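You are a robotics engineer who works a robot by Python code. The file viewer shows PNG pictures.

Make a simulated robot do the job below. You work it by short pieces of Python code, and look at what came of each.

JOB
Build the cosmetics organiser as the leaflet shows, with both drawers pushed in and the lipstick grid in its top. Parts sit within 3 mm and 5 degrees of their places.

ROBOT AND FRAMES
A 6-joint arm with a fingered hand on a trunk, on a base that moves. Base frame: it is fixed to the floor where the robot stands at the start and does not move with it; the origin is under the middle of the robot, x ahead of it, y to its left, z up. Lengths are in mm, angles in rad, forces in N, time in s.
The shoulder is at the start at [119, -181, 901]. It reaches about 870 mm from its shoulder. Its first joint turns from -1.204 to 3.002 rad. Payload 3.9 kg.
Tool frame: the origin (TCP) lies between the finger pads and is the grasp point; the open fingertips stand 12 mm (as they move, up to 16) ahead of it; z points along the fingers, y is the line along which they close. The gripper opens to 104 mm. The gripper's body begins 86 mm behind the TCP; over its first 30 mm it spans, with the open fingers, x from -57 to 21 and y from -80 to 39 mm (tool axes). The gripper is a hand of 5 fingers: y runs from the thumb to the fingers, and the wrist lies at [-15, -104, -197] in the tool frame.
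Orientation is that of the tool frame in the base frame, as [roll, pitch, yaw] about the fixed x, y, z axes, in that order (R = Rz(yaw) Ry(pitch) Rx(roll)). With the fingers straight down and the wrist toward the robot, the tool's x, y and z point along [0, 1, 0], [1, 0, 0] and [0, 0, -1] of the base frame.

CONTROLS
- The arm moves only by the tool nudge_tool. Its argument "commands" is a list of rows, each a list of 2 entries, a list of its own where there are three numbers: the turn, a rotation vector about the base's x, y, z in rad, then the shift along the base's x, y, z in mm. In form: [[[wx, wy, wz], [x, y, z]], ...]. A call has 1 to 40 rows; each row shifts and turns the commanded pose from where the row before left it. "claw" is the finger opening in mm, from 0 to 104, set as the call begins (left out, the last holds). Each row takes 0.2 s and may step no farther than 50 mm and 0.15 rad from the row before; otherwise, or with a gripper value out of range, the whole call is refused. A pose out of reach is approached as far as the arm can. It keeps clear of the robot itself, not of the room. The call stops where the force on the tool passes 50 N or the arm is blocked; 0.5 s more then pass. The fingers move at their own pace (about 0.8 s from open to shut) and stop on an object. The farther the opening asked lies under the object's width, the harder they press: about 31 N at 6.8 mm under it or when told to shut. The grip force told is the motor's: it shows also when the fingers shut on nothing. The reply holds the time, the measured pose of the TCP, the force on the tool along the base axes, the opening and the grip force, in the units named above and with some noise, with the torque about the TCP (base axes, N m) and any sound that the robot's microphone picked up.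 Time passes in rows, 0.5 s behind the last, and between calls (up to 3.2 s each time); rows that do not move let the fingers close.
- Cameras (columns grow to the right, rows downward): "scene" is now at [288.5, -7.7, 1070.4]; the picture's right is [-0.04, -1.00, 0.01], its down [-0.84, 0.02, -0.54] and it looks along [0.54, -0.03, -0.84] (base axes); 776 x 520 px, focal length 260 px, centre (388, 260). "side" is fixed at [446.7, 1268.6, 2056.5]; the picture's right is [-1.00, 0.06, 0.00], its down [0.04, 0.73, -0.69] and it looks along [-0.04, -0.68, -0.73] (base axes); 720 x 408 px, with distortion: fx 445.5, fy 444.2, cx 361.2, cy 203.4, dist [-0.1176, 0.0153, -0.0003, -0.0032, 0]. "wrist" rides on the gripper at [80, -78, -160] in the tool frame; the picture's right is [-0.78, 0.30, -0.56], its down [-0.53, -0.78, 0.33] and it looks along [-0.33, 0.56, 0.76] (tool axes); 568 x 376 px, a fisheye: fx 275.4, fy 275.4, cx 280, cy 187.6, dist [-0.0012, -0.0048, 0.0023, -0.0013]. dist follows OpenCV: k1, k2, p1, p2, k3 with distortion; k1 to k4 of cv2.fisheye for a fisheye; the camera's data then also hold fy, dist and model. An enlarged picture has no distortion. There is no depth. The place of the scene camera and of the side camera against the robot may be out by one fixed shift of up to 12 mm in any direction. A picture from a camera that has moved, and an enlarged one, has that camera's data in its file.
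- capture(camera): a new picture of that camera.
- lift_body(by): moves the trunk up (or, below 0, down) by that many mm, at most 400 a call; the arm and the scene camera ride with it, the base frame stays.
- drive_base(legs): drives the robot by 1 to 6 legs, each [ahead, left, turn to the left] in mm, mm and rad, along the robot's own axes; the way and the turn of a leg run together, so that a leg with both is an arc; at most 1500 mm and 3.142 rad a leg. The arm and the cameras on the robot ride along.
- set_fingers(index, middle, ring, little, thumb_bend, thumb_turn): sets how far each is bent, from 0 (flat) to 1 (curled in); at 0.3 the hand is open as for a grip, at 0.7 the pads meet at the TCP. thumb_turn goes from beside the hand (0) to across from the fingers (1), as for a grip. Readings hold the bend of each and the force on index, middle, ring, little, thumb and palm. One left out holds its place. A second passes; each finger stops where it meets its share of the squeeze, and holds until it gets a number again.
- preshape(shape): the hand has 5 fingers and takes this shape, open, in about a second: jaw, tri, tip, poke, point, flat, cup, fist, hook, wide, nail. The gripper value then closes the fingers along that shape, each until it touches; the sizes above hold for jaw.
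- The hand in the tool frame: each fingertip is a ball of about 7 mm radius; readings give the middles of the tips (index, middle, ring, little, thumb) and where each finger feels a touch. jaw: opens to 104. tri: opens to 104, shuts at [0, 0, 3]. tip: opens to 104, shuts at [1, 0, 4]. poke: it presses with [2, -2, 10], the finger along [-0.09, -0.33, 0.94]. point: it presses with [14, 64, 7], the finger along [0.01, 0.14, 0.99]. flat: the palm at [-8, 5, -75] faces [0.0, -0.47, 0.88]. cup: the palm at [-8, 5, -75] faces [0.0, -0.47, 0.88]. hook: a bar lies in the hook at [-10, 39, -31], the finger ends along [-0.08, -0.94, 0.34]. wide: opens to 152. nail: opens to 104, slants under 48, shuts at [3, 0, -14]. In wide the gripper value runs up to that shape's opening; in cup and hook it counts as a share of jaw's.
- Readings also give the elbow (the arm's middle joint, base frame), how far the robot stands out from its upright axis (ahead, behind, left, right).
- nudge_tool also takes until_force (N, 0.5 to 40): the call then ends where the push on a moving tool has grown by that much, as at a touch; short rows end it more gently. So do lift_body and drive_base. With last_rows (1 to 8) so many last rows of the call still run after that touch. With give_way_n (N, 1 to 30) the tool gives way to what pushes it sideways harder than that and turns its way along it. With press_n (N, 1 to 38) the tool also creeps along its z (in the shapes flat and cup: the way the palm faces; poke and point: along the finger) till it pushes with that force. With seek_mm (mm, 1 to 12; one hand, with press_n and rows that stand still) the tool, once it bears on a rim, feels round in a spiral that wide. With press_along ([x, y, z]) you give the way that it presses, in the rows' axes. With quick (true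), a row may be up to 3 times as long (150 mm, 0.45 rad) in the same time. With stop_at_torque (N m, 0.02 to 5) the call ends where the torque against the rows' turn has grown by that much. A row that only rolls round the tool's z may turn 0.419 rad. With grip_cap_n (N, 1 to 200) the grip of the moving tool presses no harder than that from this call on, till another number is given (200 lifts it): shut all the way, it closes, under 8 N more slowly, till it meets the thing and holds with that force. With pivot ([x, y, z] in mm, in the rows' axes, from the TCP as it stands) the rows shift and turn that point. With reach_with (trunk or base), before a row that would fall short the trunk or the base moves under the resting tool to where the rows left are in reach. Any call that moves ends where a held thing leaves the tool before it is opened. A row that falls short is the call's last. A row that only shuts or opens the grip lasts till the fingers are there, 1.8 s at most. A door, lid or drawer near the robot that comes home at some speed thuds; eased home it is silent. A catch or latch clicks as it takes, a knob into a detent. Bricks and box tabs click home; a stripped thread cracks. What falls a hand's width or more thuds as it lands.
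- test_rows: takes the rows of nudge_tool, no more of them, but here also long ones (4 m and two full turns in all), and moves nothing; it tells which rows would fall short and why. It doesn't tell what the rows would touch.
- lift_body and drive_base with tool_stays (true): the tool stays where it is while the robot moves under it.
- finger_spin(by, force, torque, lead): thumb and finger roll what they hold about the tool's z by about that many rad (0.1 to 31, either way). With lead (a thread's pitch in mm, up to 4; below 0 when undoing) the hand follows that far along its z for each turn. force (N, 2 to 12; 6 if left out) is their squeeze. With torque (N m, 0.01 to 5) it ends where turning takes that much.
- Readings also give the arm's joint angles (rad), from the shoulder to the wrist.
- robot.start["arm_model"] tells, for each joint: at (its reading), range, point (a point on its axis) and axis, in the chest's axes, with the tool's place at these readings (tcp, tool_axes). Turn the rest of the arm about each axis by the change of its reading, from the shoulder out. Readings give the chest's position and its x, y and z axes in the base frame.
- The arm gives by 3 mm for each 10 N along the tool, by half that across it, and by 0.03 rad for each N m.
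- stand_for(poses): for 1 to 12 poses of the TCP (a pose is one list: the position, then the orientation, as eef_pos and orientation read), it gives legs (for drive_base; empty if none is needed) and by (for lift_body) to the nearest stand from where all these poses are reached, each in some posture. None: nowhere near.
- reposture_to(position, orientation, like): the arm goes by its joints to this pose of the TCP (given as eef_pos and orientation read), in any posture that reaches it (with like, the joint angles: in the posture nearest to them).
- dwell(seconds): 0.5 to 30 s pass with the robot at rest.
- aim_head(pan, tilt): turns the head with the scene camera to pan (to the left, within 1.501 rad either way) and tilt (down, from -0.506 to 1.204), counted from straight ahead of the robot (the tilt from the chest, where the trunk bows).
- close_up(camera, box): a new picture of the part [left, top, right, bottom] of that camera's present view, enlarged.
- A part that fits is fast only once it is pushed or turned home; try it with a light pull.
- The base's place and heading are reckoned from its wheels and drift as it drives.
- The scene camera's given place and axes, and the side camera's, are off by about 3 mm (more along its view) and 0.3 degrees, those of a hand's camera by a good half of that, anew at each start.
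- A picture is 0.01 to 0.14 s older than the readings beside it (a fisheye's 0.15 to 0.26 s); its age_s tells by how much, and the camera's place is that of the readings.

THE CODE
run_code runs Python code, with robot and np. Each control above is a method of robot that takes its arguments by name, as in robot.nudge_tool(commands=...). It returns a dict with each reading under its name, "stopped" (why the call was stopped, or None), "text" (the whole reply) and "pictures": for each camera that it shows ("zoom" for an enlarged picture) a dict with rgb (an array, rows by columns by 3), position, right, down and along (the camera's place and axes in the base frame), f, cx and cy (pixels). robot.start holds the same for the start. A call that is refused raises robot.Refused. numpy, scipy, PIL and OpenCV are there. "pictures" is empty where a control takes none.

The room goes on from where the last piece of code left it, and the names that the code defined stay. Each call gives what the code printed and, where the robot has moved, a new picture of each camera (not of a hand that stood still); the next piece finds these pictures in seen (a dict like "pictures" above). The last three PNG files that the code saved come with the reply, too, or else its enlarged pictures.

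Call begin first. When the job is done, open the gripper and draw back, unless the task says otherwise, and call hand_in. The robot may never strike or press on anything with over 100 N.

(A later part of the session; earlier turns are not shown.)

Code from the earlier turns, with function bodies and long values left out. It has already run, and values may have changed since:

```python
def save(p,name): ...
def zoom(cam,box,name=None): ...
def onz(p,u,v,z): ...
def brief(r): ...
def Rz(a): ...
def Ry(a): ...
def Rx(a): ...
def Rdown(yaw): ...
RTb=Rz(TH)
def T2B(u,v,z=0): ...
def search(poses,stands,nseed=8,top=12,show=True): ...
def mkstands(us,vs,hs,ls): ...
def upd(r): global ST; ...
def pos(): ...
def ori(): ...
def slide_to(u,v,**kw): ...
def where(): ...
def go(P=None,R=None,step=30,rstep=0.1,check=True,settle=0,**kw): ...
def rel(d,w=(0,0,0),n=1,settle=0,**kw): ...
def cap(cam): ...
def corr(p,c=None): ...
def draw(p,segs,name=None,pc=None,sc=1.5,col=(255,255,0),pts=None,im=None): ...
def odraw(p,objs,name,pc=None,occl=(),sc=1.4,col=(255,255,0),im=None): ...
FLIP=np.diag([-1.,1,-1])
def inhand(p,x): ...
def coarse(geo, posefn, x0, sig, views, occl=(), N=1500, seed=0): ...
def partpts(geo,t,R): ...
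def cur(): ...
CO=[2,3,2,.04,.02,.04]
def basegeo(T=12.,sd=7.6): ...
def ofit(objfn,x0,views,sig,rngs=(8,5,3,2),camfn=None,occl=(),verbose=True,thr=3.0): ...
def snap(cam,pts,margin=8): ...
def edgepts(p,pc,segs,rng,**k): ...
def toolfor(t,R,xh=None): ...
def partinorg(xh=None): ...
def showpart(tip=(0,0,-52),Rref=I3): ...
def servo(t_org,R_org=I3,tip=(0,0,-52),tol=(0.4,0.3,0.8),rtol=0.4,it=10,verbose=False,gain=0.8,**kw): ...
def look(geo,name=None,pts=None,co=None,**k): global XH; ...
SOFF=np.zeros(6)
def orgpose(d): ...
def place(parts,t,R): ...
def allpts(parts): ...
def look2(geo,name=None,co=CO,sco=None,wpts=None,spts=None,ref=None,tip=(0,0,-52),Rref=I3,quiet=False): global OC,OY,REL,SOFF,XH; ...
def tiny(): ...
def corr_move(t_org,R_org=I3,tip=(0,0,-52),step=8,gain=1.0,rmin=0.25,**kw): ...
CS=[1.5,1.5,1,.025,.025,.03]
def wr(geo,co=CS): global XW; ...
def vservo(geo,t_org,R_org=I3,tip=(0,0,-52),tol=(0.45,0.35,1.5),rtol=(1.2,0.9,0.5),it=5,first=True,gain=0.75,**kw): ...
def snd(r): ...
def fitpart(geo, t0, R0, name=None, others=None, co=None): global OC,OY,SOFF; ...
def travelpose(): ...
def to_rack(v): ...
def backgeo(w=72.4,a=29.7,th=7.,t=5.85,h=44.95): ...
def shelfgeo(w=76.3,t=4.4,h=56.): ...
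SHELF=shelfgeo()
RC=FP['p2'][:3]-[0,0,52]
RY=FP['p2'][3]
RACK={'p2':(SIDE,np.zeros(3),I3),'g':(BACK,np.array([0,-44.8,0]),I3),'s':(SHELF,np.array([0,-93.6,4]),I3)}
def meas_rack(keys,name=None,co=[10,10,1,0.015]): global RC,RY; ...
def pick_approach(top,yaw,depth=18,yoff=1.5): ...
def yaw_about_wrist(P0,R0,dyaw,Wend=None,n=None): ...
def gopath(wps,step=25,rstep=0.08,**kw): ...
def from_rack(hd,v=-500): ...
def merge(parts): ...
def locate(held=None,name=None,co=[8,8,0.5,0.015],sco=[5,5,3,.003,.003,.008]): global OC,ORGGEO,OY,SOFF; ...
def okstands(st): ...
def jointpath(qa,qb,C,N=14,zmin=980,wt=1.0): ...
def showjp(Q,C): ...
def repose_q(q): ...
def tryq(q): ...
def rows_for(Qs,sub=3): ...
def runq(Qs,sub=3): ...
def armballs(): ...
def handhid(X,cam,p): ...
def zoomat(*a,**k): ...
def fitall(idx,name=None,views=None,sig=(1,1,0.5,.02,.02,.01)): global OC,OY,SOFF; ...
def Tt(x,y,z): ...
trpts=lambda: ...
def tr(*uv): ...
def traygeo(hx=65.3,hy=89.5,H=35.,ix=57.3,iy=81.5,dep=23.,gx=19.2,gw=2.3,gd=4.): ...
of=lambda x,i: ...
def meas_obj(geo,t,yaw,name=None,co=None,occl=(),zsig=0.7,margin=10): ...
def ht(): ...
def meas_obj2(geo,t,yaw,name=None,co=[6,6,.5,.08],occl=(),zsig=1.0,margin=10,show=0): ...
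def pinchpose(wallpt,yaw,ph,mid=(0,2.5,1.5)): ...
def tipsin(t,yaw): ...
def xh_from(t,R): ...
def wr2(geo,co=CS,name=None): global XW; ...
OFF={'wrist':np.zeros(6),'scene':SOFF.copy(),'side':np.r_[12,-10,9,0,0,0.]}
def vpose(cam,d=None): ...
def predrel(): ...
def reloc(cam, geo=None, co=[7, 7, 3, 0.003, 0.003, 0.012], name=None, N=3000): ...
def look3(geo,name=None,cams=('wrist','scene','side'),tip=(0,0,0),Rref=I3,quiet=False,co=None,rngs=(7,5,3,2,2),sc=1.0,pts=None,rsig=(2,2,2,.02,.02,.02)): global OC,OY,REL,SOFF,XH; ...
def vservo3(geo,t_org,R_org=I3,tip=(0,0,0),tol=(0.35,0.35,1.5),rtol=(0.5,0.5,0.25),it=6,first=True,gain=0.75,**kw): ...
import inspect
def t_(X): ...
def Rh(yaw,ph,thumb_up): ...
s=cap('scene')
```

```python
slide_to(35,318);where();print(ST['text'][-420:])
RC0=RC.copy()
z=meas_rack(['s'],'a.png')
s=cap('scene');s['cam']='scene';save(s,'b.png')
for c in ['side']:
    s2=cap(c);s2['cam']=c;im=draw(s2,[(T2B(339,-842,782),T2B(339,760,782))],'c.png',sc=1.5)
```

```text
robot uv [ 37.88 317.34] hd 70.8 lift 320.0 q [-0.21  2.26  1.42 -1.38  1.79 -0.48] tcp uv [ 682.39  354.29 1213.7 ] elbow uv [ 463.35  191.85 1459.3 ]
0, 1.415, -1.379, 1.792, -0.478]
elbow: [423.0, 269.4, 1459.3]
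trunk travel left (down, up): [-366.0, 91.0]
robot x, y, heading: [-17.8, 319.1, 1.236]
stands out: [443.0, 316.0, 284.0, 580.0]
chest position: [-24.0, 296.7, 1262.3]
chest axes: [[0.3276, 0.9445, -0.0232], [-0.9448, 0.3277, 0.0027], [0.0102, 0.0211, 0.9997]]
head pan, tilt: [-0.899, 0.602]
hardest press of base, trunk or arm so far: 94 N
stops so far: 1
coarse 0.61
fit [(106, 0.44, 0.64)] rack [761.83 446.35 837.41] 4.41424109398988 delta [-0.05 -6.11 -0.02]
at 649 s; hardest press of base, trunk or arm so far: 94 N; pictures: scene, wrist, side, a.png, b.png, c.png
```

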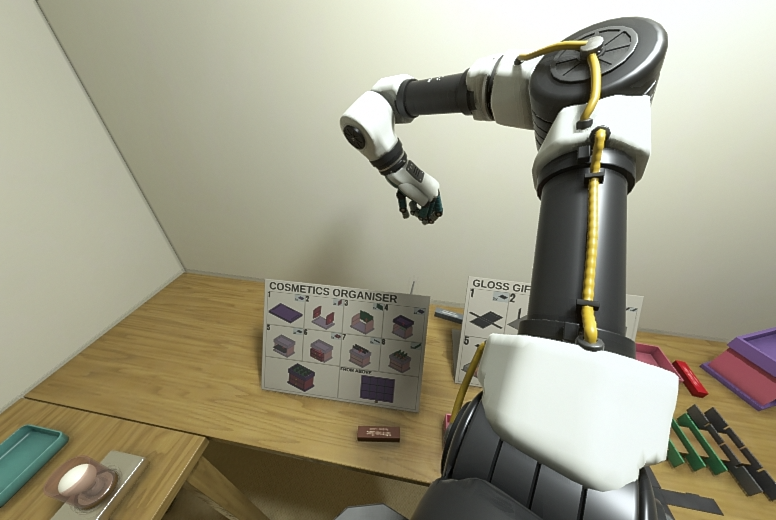

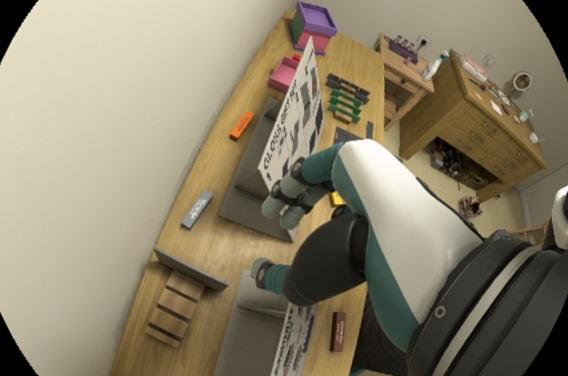

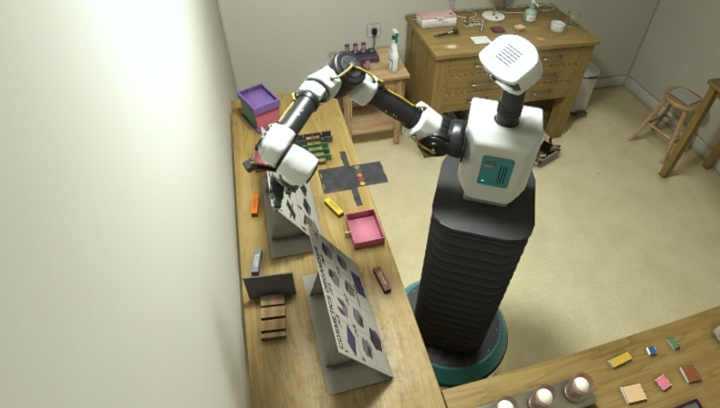

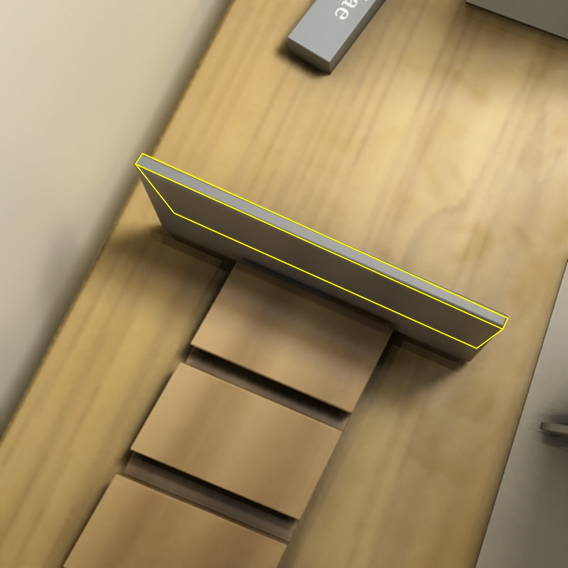

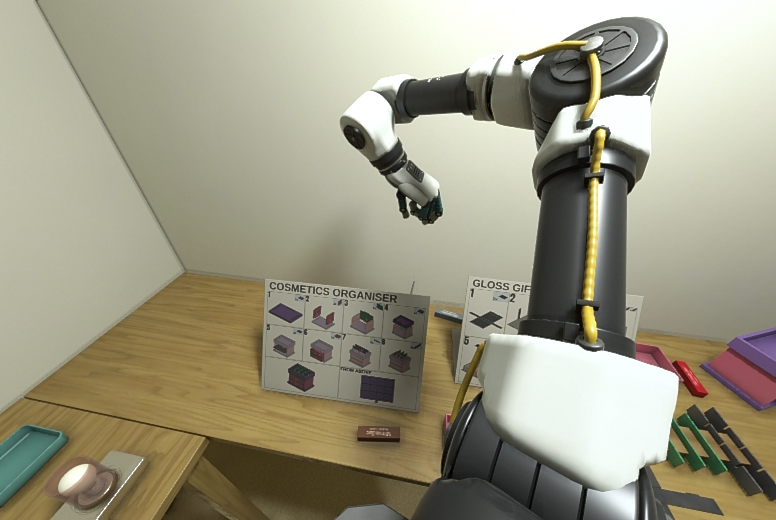

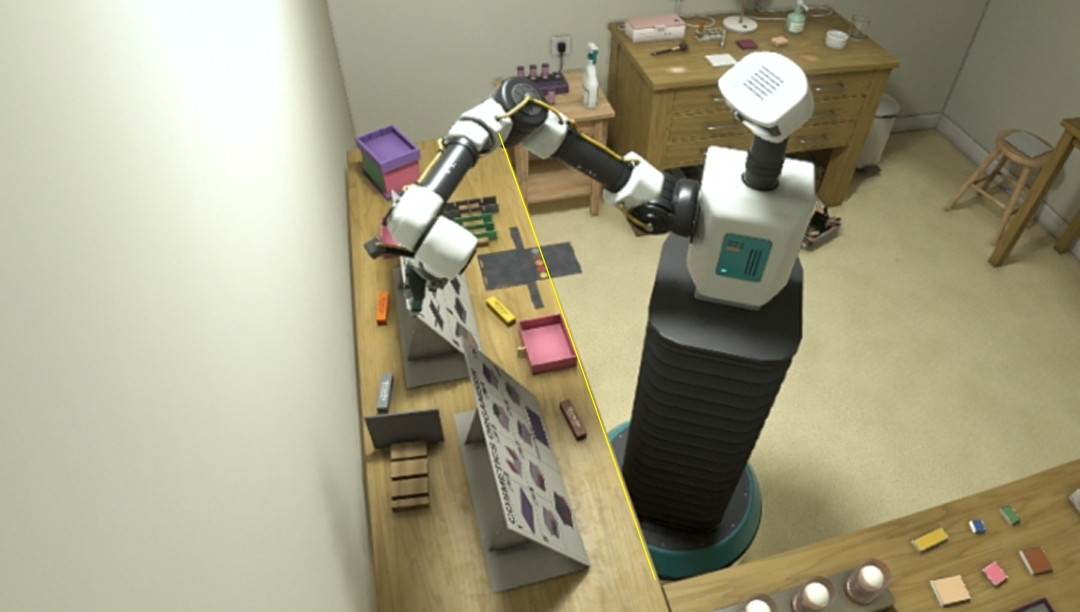

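```python
top=RC+Rz(RY)@RACK['s'][1]+[0,0,56]
Rs=Rdown(RY-np.pi/2)@Rx(np.radians(-4))@Ry(np.radians(5))
S=mkstands([38],[317,350,380],[71],[150,180,212,240,270])
o=search([(top+[0,0,-18],Rs),(top+[0,0,30],Rs),(top+[0,0,110],Rs)],S,top=12,nseed=12)
```

```text
uv [ 38. 380.] hd 71 lift 240 clr 108 mar 0.23 sg 0.24 [-0.92  2.14  1.03 -1.22  1.4  -0.69] [-0.51  2.1   1.09 -1.42  1.71 -0.76]
uv [ 38. 350.] hd 71 lift 212 clr 106 mar 0.26 sg 0.26 [-0.84  2.18  1.04 -1.2   1.46 -0.69] [-0.5   2.18  1.06 -1.34  1.74 -0.79]
uv [ 38. 317.] hd 71 lift 212 clr 105 mar 0.23 sg 0.26 [-0.93  2.28  0.98 -1.08  1.46 -0.7 ] [-0.61  2.27  0.99 -1.22  1.72 -0.79]
uv [ 38. 317.] hd 71 lift 180 clr 104 mar 0.22 sg 0.27 [-0.75  2.24  1.04 -1.18  1.53 -0.69] [-0.47  2.26  1.01 -1.28  1.79 -0.82]
uv [ 38. 350.] hd 71 lift 180 clr 104 mar 0.18 sg 0.26 [-0.65  2.14  1.1  -1.3   1.56 -0.68] [-0.36  2.17  1.08 -1.4   1.82 -0.82]
uv [ 38. 317.] hd 71 lift 212 clr 97 mar 0.19 sg 0.23 [-0.87  2.37  1.39  2.07 -1.35  2.81] [-0.56  2.35  1.42  2.02 -1.63  2.73]
uv [ 38. 317.] hd 71 lift 180 clr 94 mar 0.17 sg 0.24 [-0.69  2.31  1.47  1.99 -1.44  2.83] [-0.42  2.33  1.44  1.99 -1.71  2.72]
uv [ 38. 350.] hd 71 lift 212 clr 98 mar 0.15 sg 0.22 [-0.78  2.25  1.47  1.93 -1.38  2.85] [-0.44  2.22  1.5   1.88 -1.69  2.77]
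uv [ 38. 317.] hd 71 lift 150 clr 100 mar 0.15 sg 0.27 [-0.57  2.2   1.1  -1.26  1.61 -0.69] [-0.34  2.26  1.02 -1.32  1.86 -0.85]
uv [ 38. 317.] hd 71 lift 150 clr 90 mar 0.16 sg 0.24 [-0.51  2.26  1.53  1.93 -1.54  2.84] [-0.28  2.31  1.46  1.96 -1.79  2.7 ]
uv [ 38. 317.] hd 71 lift 240 clr 98 mar 0.13 sg 0.22 [-1.02  2.42  1.31  2.14 -1.28  2.78] [-0.67  2.37  1.39  2.05 -1.56  2.74]
uv [ 38. 380.] hd 71 lift 180 clr 102 mar 0.13 sg 0.22 [-0.54  2.03  1.15 -1.44  1.6  -0.68] [-0.23  2.07  1.12 -1.54  1.88 -0.83]
at 649 s; hardest press of base, trunk or arm so far: 94 N; pictures: none, as the robot has not moved
```

```python
P=top+[0,0,0];P[2]=pos()[2]-30
go(P+RTb@np.array([-20,0,0]),Rdown(RY-np.pi/2)@Ry(np.radians(13)));where()
upd(robot.lift_body(by=-108));where();print(ST['stopped'])
go(top+[0,0,110],Rs,settle=2);where()
cs=RC+Rz(RY)@RACK['s'][1]
z1=snap('wrist',partpts(SHELF,cs,Rz(RY)),margin=14);odraw(z1,[(SHELF,cs,Rz(RY))],'a.png',sc=1.3)
z2=snap('side',partpts(SHELF,cs+OFF['side'][:3],Rz(RY)),margin=14);odraw(z2,[(SHELF,cs+OFF['side'][:3],Rz(RY))],'b.png',sc=1)
```

```text
robot uv [ 38.1  317.41] hd 70.8 lift 320.0 q [-0.49  2.31  1.12 -1.3   1.74 -0.66] tcp uv [ 734.51  355.05 1183.2 ] elbow uv [ 482.07  243.29 1445.8 ]
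robot uv [ 38.1  317.41] hd 70.8 lift 212.0 q [-0.29  2.25  1.21 -1.38  1.79 -0.64] tcp uv [ 734.14  352.37 1076.9 ] elbow uv [ 489.4   234.17 1328.  ]
None
robot uv [ 38.1  317.41] hd 70.8 lift 212.0 q [-0.59  2.27  1.01 -1.24  1.72 -0.78] tcp uv [ 753.96  353.04 1006.9 ] elbow uv [ 514.06  279.58 1294.5 ]
at 654 s; hardest press of base, trunk or arm so far: 94 N; pictures: scene, wrist, side, a.png, b.png
```

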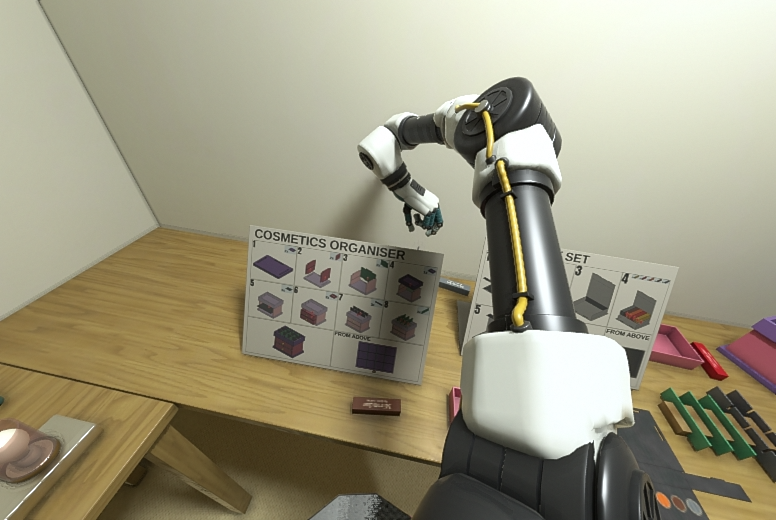

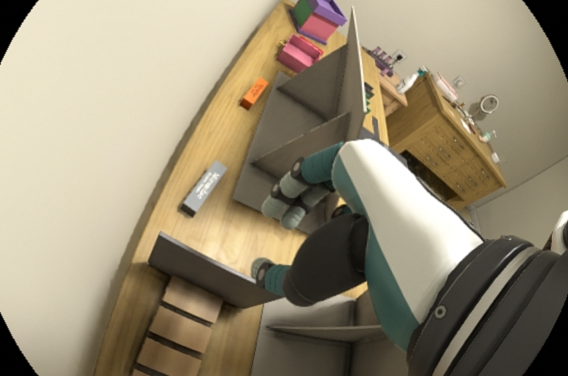

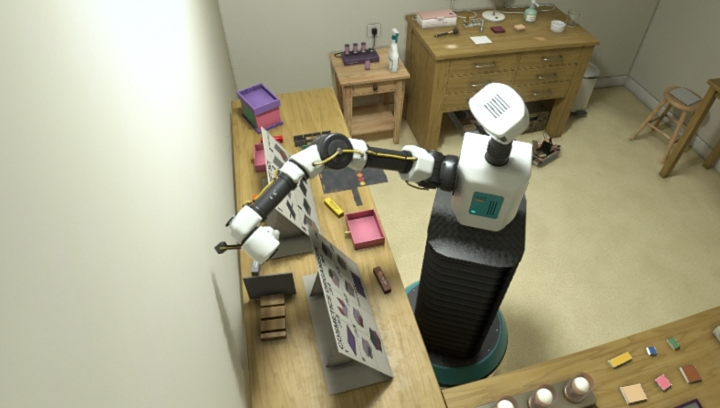

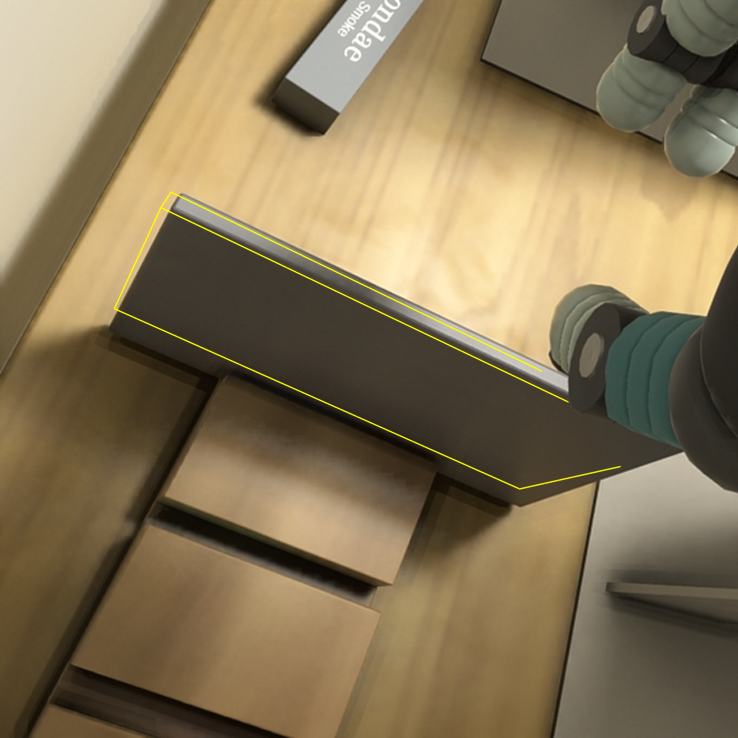

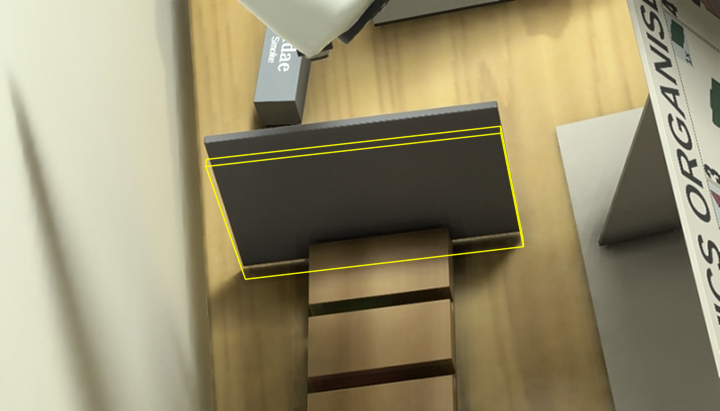

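```python
print([RTb.T@onz(corr(z1),u/1.3,v/1.3,782) for u,v in [(210,0),(0,375)]])
go(top+[0,0,60]+RTb@np.array([-10,40,0]),Rs,settle=2)
z3=snap('wrist',partpts(SHELF,cs,Rz(RY)),margin=14)
def shf(x,i):
    R=Rz(x[3])@Rx(x[4]);g=shelfgeo(x[5],x[6],x[7]);return [(g,x[:3]-R@np.array([0,0,x[7]])+(x[8:11] if i==0 else 0),R)]
x0=np.r_[top,RY,np.radians(4),76.3,4.4,56,0,0,0]
xs=ofit(shf,x0,[z,z1,z3],[3,3,3,.02,.03,1,0.5,2,1,1,1],rngs=(14,10,6,4,3,2));print(xs[:3],np.degrees(xs[3:5]),xs[5:],ofit.sd)
odraw(z1,shf(xs,1),'a.png',sc=1.3);odraw(z3,shf(xs,2),'b.png',sc=1.3)
```

```text
[array([848.95, 229.92, 782.  ]), array([849.28, 375.63, 782.  ])]
fit [(207, 0.13, 0.88), (192, 0.38, 0.77), (183, 0.14, 0.98)] [679.24 475.   892.19] [4.84 3.94] [76.2   4.32 57.62  0.59  2.37 -0.28] [0.41 0.14 0.28 0.   0.   0.41 0.06 0.35 0.78 0.17 0.98]
at 655 s; hardest press of base, trunk or arm so far: 94 N; pictures: scene, wrist, side, a.png, b.png
```

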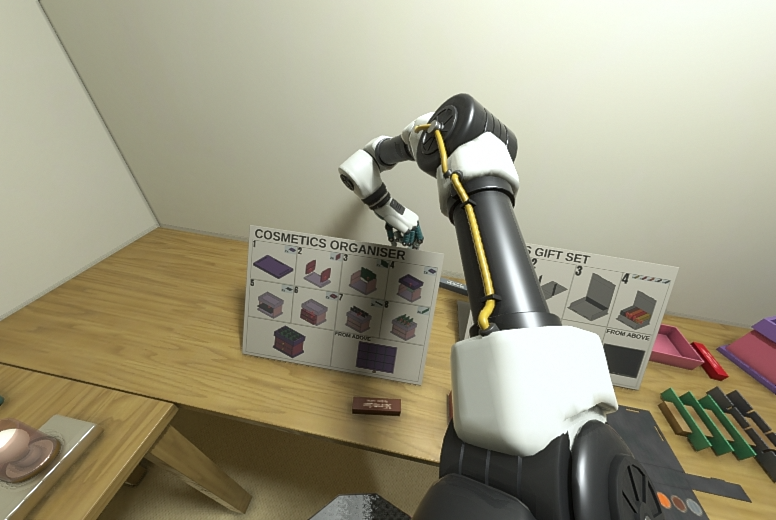

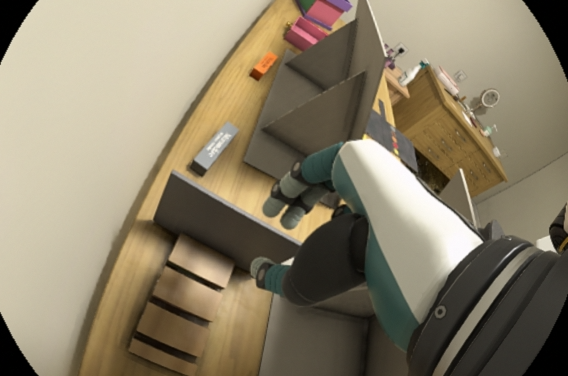

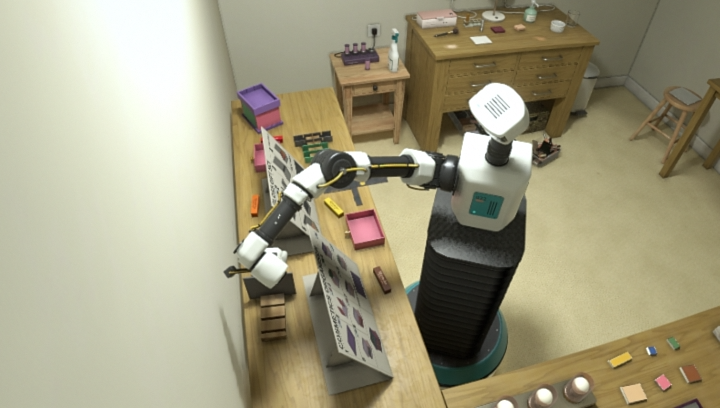

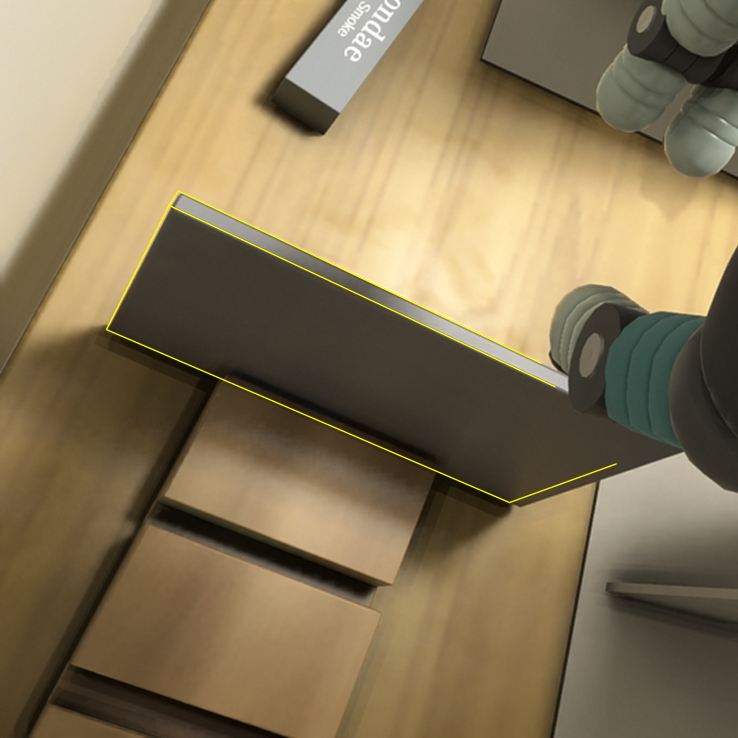

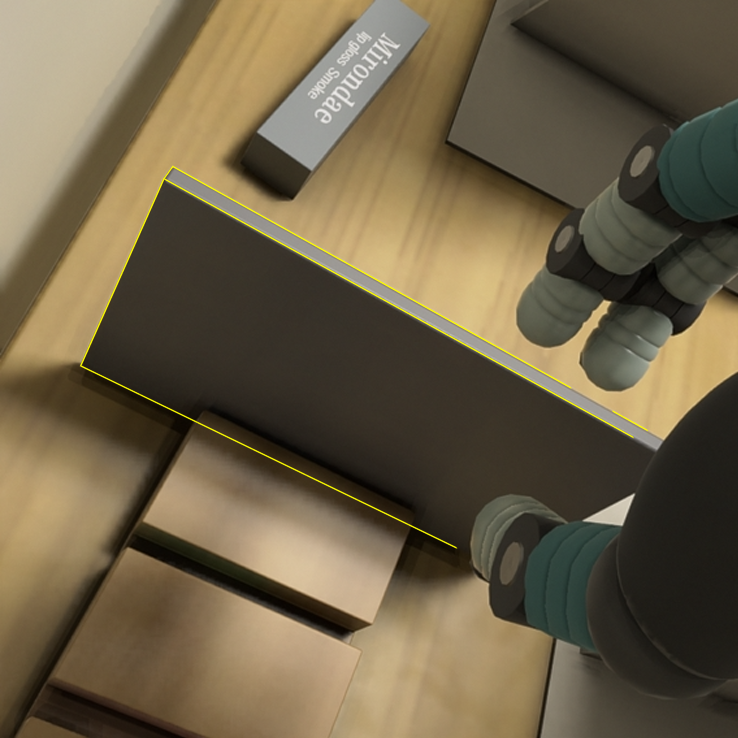

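```python
x0=np.r_[xs[:2],896.5,xs[3:7],56,0,0,0]
xs=ofit(shf,x0,[z,z1,z3],[3,3,1,.02,.03,1,0.5,.3,1,1,1],rngs=(8,6,4,3,2));print(xs[:3],np.degrees(xs[3:5]),xs[5:],ofit.sd)
SHELF=shelfgeo(76.2,4.35,56.)
tops=xs[:3].copy();Rsh=Rz(xs[3])@Rx(xs[4])
Rs=Rdown(xs[3]-np.pi/2)@Rx(np.radians(-4))@Ry(np.radians(5))
gp=tops+Rsh@np.array([0,0,-17.])   # pinch point on the plate
Pg=gp-Rs@np.array([0,2.5,3.])
up=Rsh[:,2]
go(Pg+up*70,Rs);go(Pg+up*35,Rs,settle=2)
print((pos()+np.array(ST['fingertips'])@ori().T-tops)@Rsh)
z4=snap('wrist',partpts(SHELF,cs,Rz(RY)),margin=14)
xs2=ofit(lambda x,i:shf(x,0 if i<3 else 1),xs*np.r_[np.ones(8),0,0,0],[z,z1,z3,z4][1:],[3,3,1,.02,.03,1,0.5,.3,1,1,1],rngs=(8,6,4,3,2));print(xs2[:3],np.degrees(xs2[3:5]),xs2[5:])
odraw(z4,shf(xs,1),'a.png',sc=1.3)
```

```text
fit [(144, 0.14, 0.9), (175, 0.22, 0.86), (181, 0.22, 0.91)] [679.49 475.07 892.33] [4.85 3.25] [76.    4.3  56.02 -0.08  2.3  -0.26] [0.45 0.14 0.28 0.   0.   0.45 0.06 0.28 0.88 0.18 0.99]
[[  9.07 -21.02  20.17]
 [ -9.26 -20.49  18.42]
 [-30.4   15.63  72.72]
 [-43.38  17.32  77.18]
 [ -0.84  24.44  14.76]]
fit [(176, 0.23, 0.9), (194, 0.14, 0.86), (156, 1.4, 0.2)] [679.48 474.87 892.13] [4.81 2.13] [75.99  4.24 56.04 -0.   -0.02 -0.2 ]
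at 657 s; hardest press of base, trunk or arm so far: 94 N; pictures: scene, wrist, side, a.png
```

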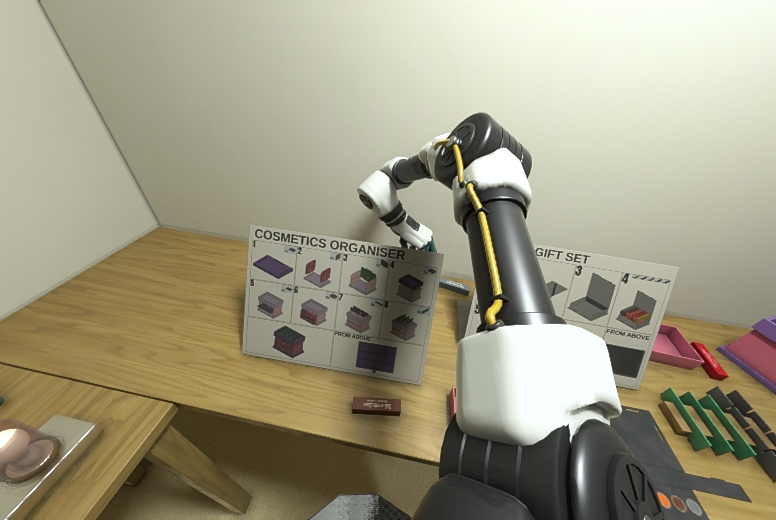

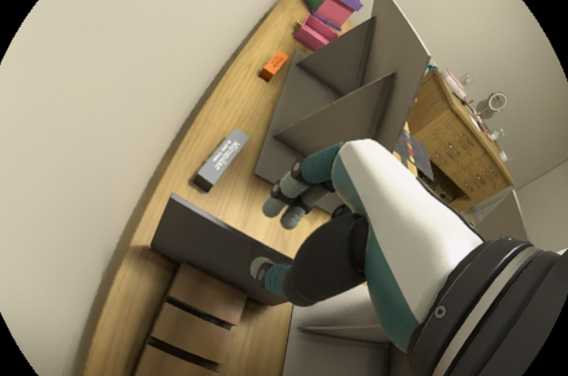

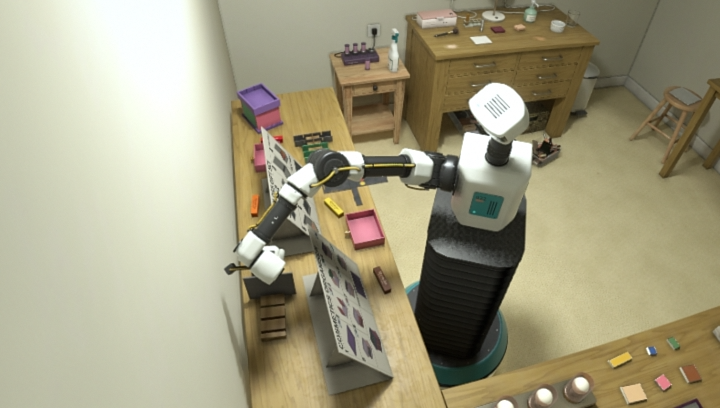

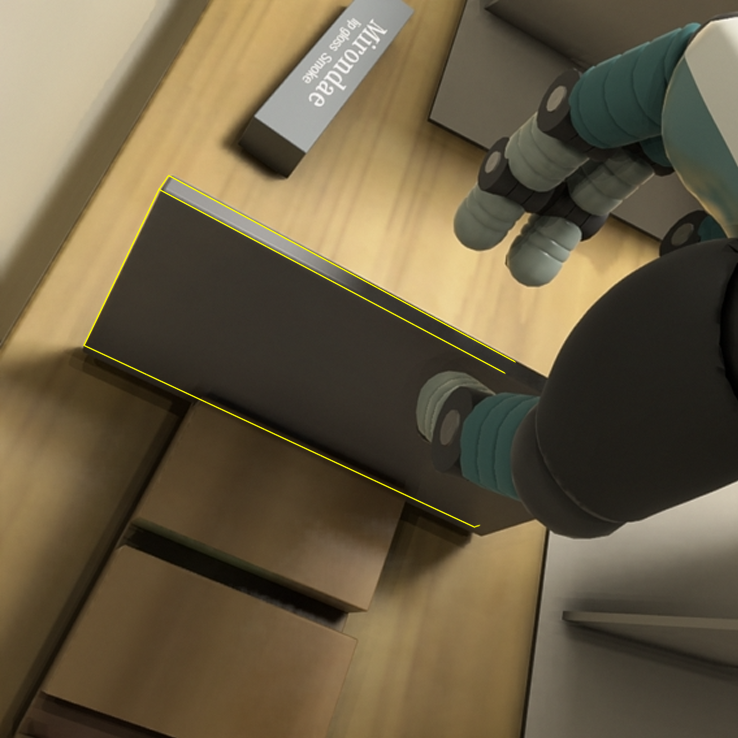

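```python
go(Pg,Rs,step=6,until_force=3,settle=2,grip_cap_n=16);brief(ST)
print((pos()+np.array(ST['fingertips'])@ori().T-tops)@Rsh)
if not ST['stopped']:
    upd(robot.set_fingers(index=0.64,middle=0.64,thumb_bend=0.67,thumb_turn=1.0));ht()
    upd(robot.set_fingers(index=0.78,middle=0.78,thumb_bend=0.8,thumb_turn=1.0));ht()
    upd(robot.dwell(seconds=0.5));ht()
    print((pos()+np.array(ST['fingertips'])@ori().T-tops)@Rsh)
z5=snap('wrist',partpts(SHELF,cs,Rz(RY)),margin=14);odraw(z5,shf(xs,1),'a.png',sc=1.3)
```

```text
stop: None | pos [679.5 478.4 880.3] ori [3.071, -0.083, 0.097] F [0.3, -0.1, -0.3] M [0.01, 0.0, -0.01] gap 29.7 gf 0.1
[[  9.77 -20.09 -12.96]
 [ -8.57 -19.61 -14.57]
 [-29.43  16.07  40.12]
 [-42.38  17.68  44.69]
 [ -0.32  25.38 -17.98]]
fingers gap 11.9 bend [0.64, 0.64, 0.95, 0.96, 0.67, 1.0] ff [0.0, 0.0, 0.0, 0.0, 0.0, 0.1] tips [[6.1, 14.2, 4.3], [-10.5, 16.1, 4.1], [-25.1, -6.9, -55.9], [-37.6, -8.0, -61.7], [0.0, -11.9, 3.2]]
   F [0.04, -0.23, 0.11] M [-0.01, 0.03, 0.0] None
fingers gap 0.8 bend [0.68, 0.69, 0.95, 0.96, 0.69, 1.0] ff [7.8, 7.2, 0.0, 0.0, 14.9, 0.1] tips [[7.3, 11.2, 2.9], [-11.4, 10.8, 1.9], [-25.1, -6.9, -55.9], [-37.6, -8.0, -61.7], [2.3, -3.4, 1.2]]
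   F [0.05, 0.24, 0.07] M [0.0, 0.0, 0.03] [[8.2, 6.7, 1.8], [-12.1, 5.9, 1.2], None, None, [2.1, 2.3, 0.7]]
fingers gap 0.6 bend [0.68, 0.69, 0.95, 0.96, 0.69, 1.0] ff [7.9, 7.1, 0.0, 0.0, 14.8, 0.0] tips [[7.1, 11.4, 2.6], [-11.4, 10.8, 1.9], [-25.1, -6.9, -55.9], [-37.6, -8.0, -61.7], [2.3, -3.4, 1.2]]
   F [0.05, -0.1, -0.12] M [0.0, -0.04, 0.04] [[7.0, 6.8, 1.8], [-11.7, 5.2, 1.3], None, None, [1.5, 2.1, 0.3]]
[[  7.78  -8.99 -12.92]
 [-10.72  -8.66 -13.87]
 [-29.52  15.89  39.85]
 [-42.49  17.47  44.38]
 [  2.75   5.77 -13.82]]
at 662 s; hardest press of base, trunk or arm so far: 94 N; pictures: scene, wrist, side, a.png
```

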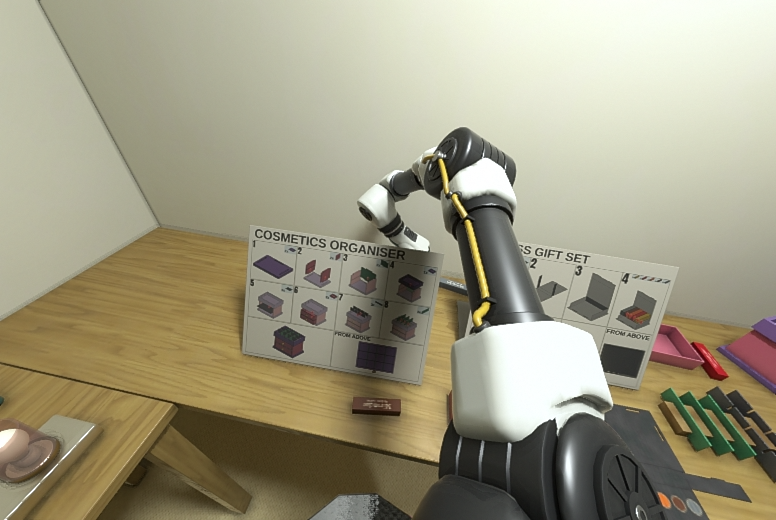

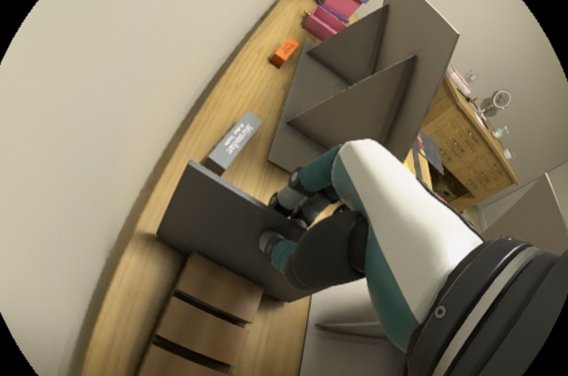

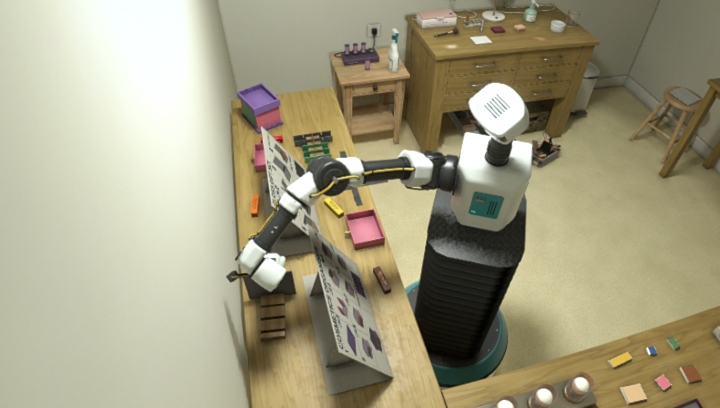

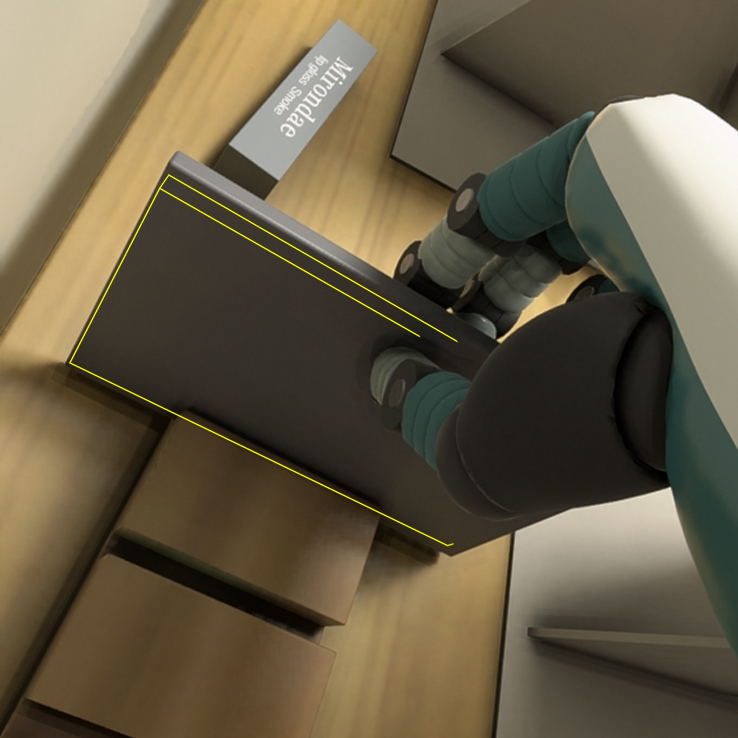

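```python
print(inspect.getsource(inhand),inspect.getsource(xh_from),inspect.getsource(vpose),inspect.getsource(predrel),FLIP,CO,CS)
XW=xh_from(tops+[0,-1.5,3]-Rsh@np.array([0,0,56.]),Rsh)
rel(up*30,n=8,until_force=5,settle=2);brief(ST);ht()
rel([0,0,50],n=5,settle=3);ht()
wr(SHELF,co=CO)
z6=snap('wrist',partpts(SHELF,*inhand(cur(),XW)),margin=14);odraw(z6,[(SHELF,*inhand(z6,XW))],'a.png',sc=1.3)
```

```text
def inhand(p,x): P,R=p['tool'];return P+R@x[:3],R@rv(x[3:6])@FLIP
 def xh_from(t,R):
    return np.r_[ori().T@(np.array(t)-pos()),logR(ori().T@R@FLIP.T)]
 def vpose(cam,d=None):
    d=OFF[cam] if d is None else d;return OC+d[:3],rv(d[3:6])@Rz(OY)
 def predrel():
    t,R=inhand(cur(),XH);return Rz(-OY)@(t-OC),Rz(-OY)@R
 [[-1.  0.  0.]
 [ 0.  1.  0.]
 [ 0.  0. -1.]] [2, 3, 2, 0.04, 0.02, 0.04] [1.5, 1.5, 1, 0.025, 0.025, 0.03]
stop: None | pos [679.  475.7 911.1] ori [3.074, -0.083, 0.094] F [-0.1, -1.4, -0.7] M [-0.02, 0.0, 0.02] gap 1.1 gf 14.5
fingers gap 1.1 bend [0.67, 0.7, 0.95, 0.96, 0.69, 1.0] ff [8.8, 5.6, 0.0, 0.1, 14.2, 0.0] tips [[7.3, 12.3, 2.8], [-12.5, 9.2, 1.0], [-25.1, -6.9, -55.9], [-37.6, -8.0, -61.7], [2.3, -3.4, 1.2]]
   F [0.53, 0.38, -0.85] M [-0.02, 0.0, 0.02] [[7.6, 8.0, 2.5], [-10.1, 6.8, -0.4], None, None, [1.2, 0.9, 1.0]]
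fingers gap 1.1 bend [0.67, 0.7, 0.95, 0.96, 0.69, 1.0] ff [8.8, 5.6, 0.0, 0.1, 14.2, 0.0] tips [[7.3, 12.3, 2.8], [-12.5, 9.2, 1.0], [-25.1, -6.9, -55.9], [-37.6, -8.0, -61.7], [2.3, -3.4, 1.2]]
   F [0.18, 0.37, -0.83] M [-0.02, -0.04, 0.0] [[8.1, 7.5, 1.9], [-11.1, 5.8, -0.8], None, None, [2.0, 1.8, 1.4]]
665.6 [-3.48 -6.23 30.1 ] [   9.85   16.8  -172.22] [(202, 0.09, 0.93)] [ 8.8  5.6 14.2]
at 666 s; hardest press of base, trunk or arm so far: 94 N; pictures: scene, wrist, side, a.png
```

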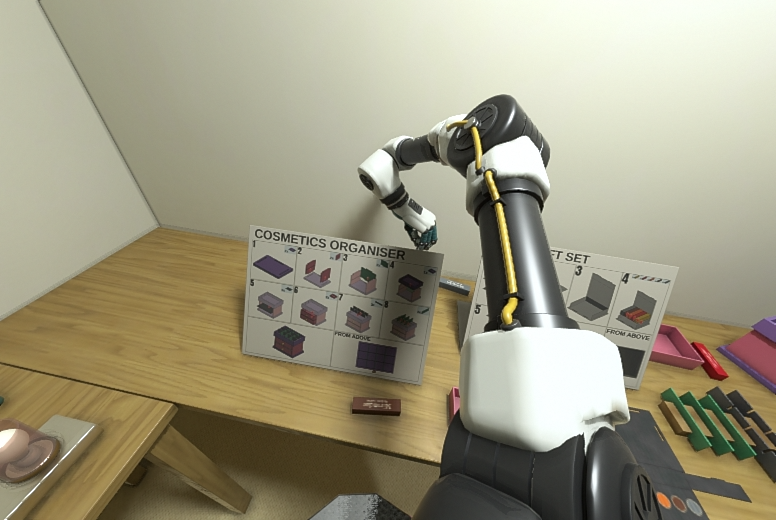

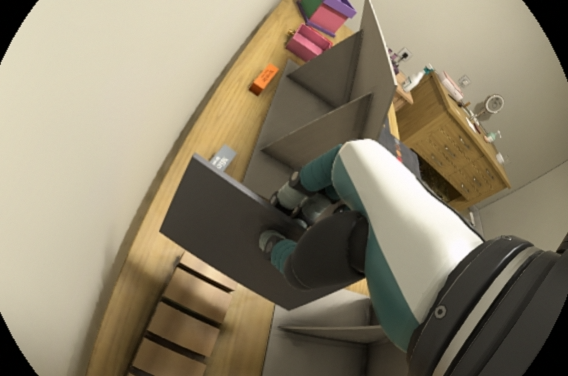

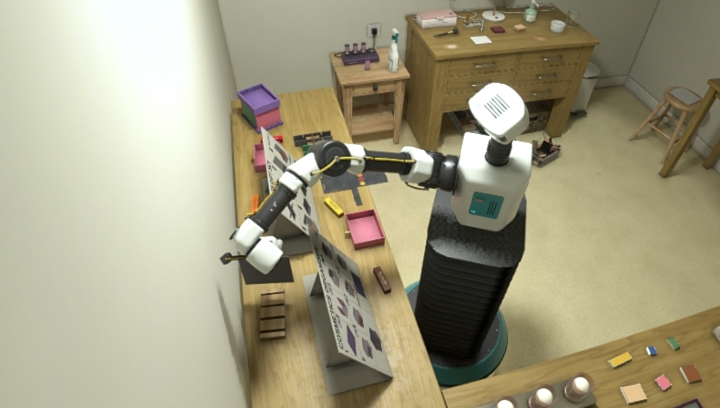

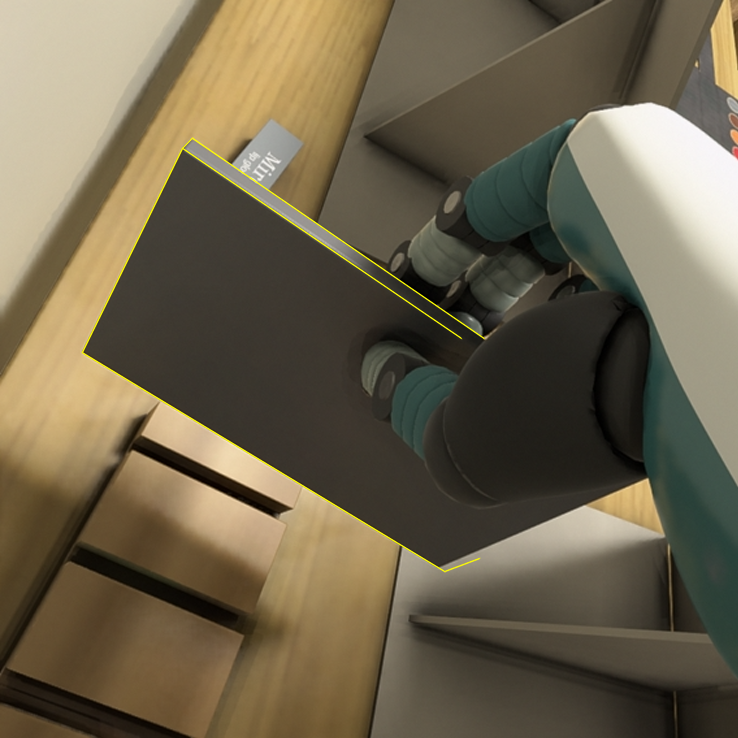

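```python
t,R=inhand(cur(),XW);XW=xh_from(t,R@Rz(np.pi));print(XW[:3],np.degrees(XW[3:]))
P=pos().copy();P[2]=1077
go(P+RTb@np.array([-10,0,0]),Rdown(RY-np.pi/2)@Ry(np.radians(13)),step=15,rstep=0.04,until_force=6);where()
upd(robot.lift_body(by=120));where();print(ST['stopped'],pos(),ST['finger forces'])
t,R=inhand(cur(),XW);print('lowest',partpts(SHELF,t,R)[:,2].min())
```

```text
[-3.48 -6.23 30.1 ] [11.12 -6.52  6.7 ]
robot uv [ 38.1  317.41] hd 70.8 lift 212.0 q [-0.31  2.25  1.17 -1.38  1.78 -0.66] tcp uv [ 743.53  352.04 1078.6 ] elbow uv [ 491.45  237.16 1326.8 ]
robot uv [ 38.1  317.41] hd 70.8 lift 332.0 q [-0.51  2.31  1.09 -1.3   1.73 -0.69] tcp uv [ 743.25  351.07 1193.8 ] elbow uv [ 482.72  246.42 1451.8 ]
None [ 671.   474.8 1193.8] [8.8, 5.5, 0.0, 0.0, 14.2, 0.0]
lowest 1101.1454222220643
at 673 s; hardest press of base, trunk or arm so far: 94 N; pictures: scene, wrist, side
```

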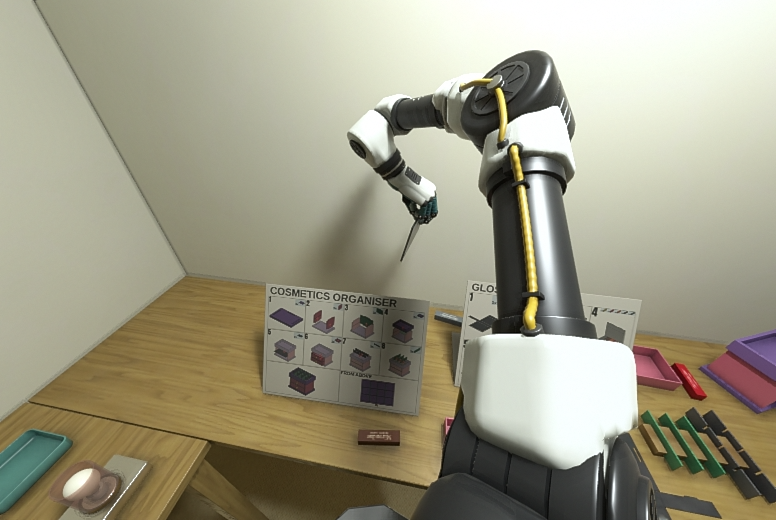

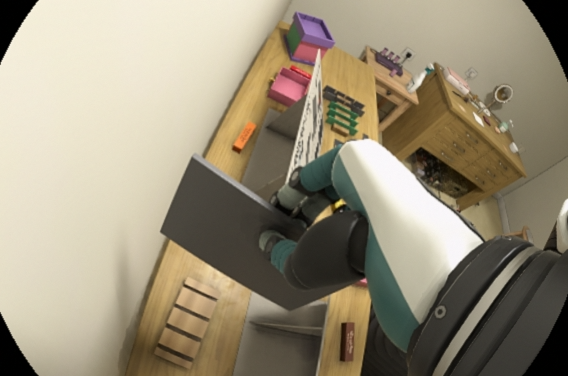

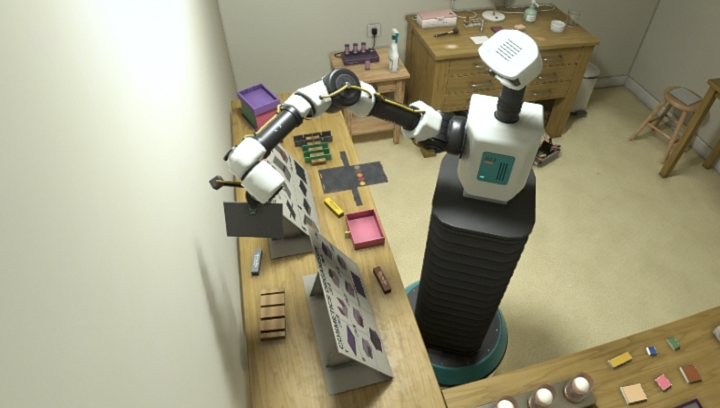

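```python
t,R=inhand(cur(),XW);P_=partpts(SHELF,t,R)
vw=snap('wrist',P_,margin=20);vs_=snap('scene',P_+SOFF[:3],margin=15);vd=snap('side',P_+OFF['side'][:3],margin=15)
for v in [vd]: v['arm']=(v['arm'][0]+OFF['side'][:3],v['arm'][1])
d,s=coarse(SHELF,lambda x,i:(t+x[:3],R),OFF['side'][:3],[8,8,8],[vd]);print(d,s)
def shh(x,i):
    t,R=inhand(vw,x[:6]);return [(shelfgeo(*x[6:9]),t+[0*x[:3],x[9:12],x[12:15]][i],R)]
x=ofit(shh,np.r_[XW,76.2,4.35,56,SOFF[:3],d],[vw,vs_,vd],[4,4,4,.05,.05,.05,1,.3,3,2,2,2,5,5,5],rngs=(14,10,8,6,4,3,2));print(x[:3],np.degrees(x[3:6]),x[6:],ofit.sd)
for i,(v,n) in enumerate(zip([vw,vs_,vd],'abc')): odraw(v,shh(x,i),n+'.png',sc=1)
```

```text
[12.13 -4.38  3.24] 0.8453933283973921
fit [(192, 0.14, 0.96), (95, 0.32, 0.66), (144, 0.16, 0.92)] [-2.94 -5.63 31.52] [10.6  -7.09  6.74] [75.27  4.33 57.03  0.25  0.99  9.95 14.59 -5.19  1.29] [0.42 0.38 0.9  0.   0.   0.   0.4  0.12 0.24 1.71 0.58 1.42 1.06 2.75 2.69]
at 673 s; hardest press of base, trunk or arm so far: 94 N; pictures: a.png, b.png, c.png
```

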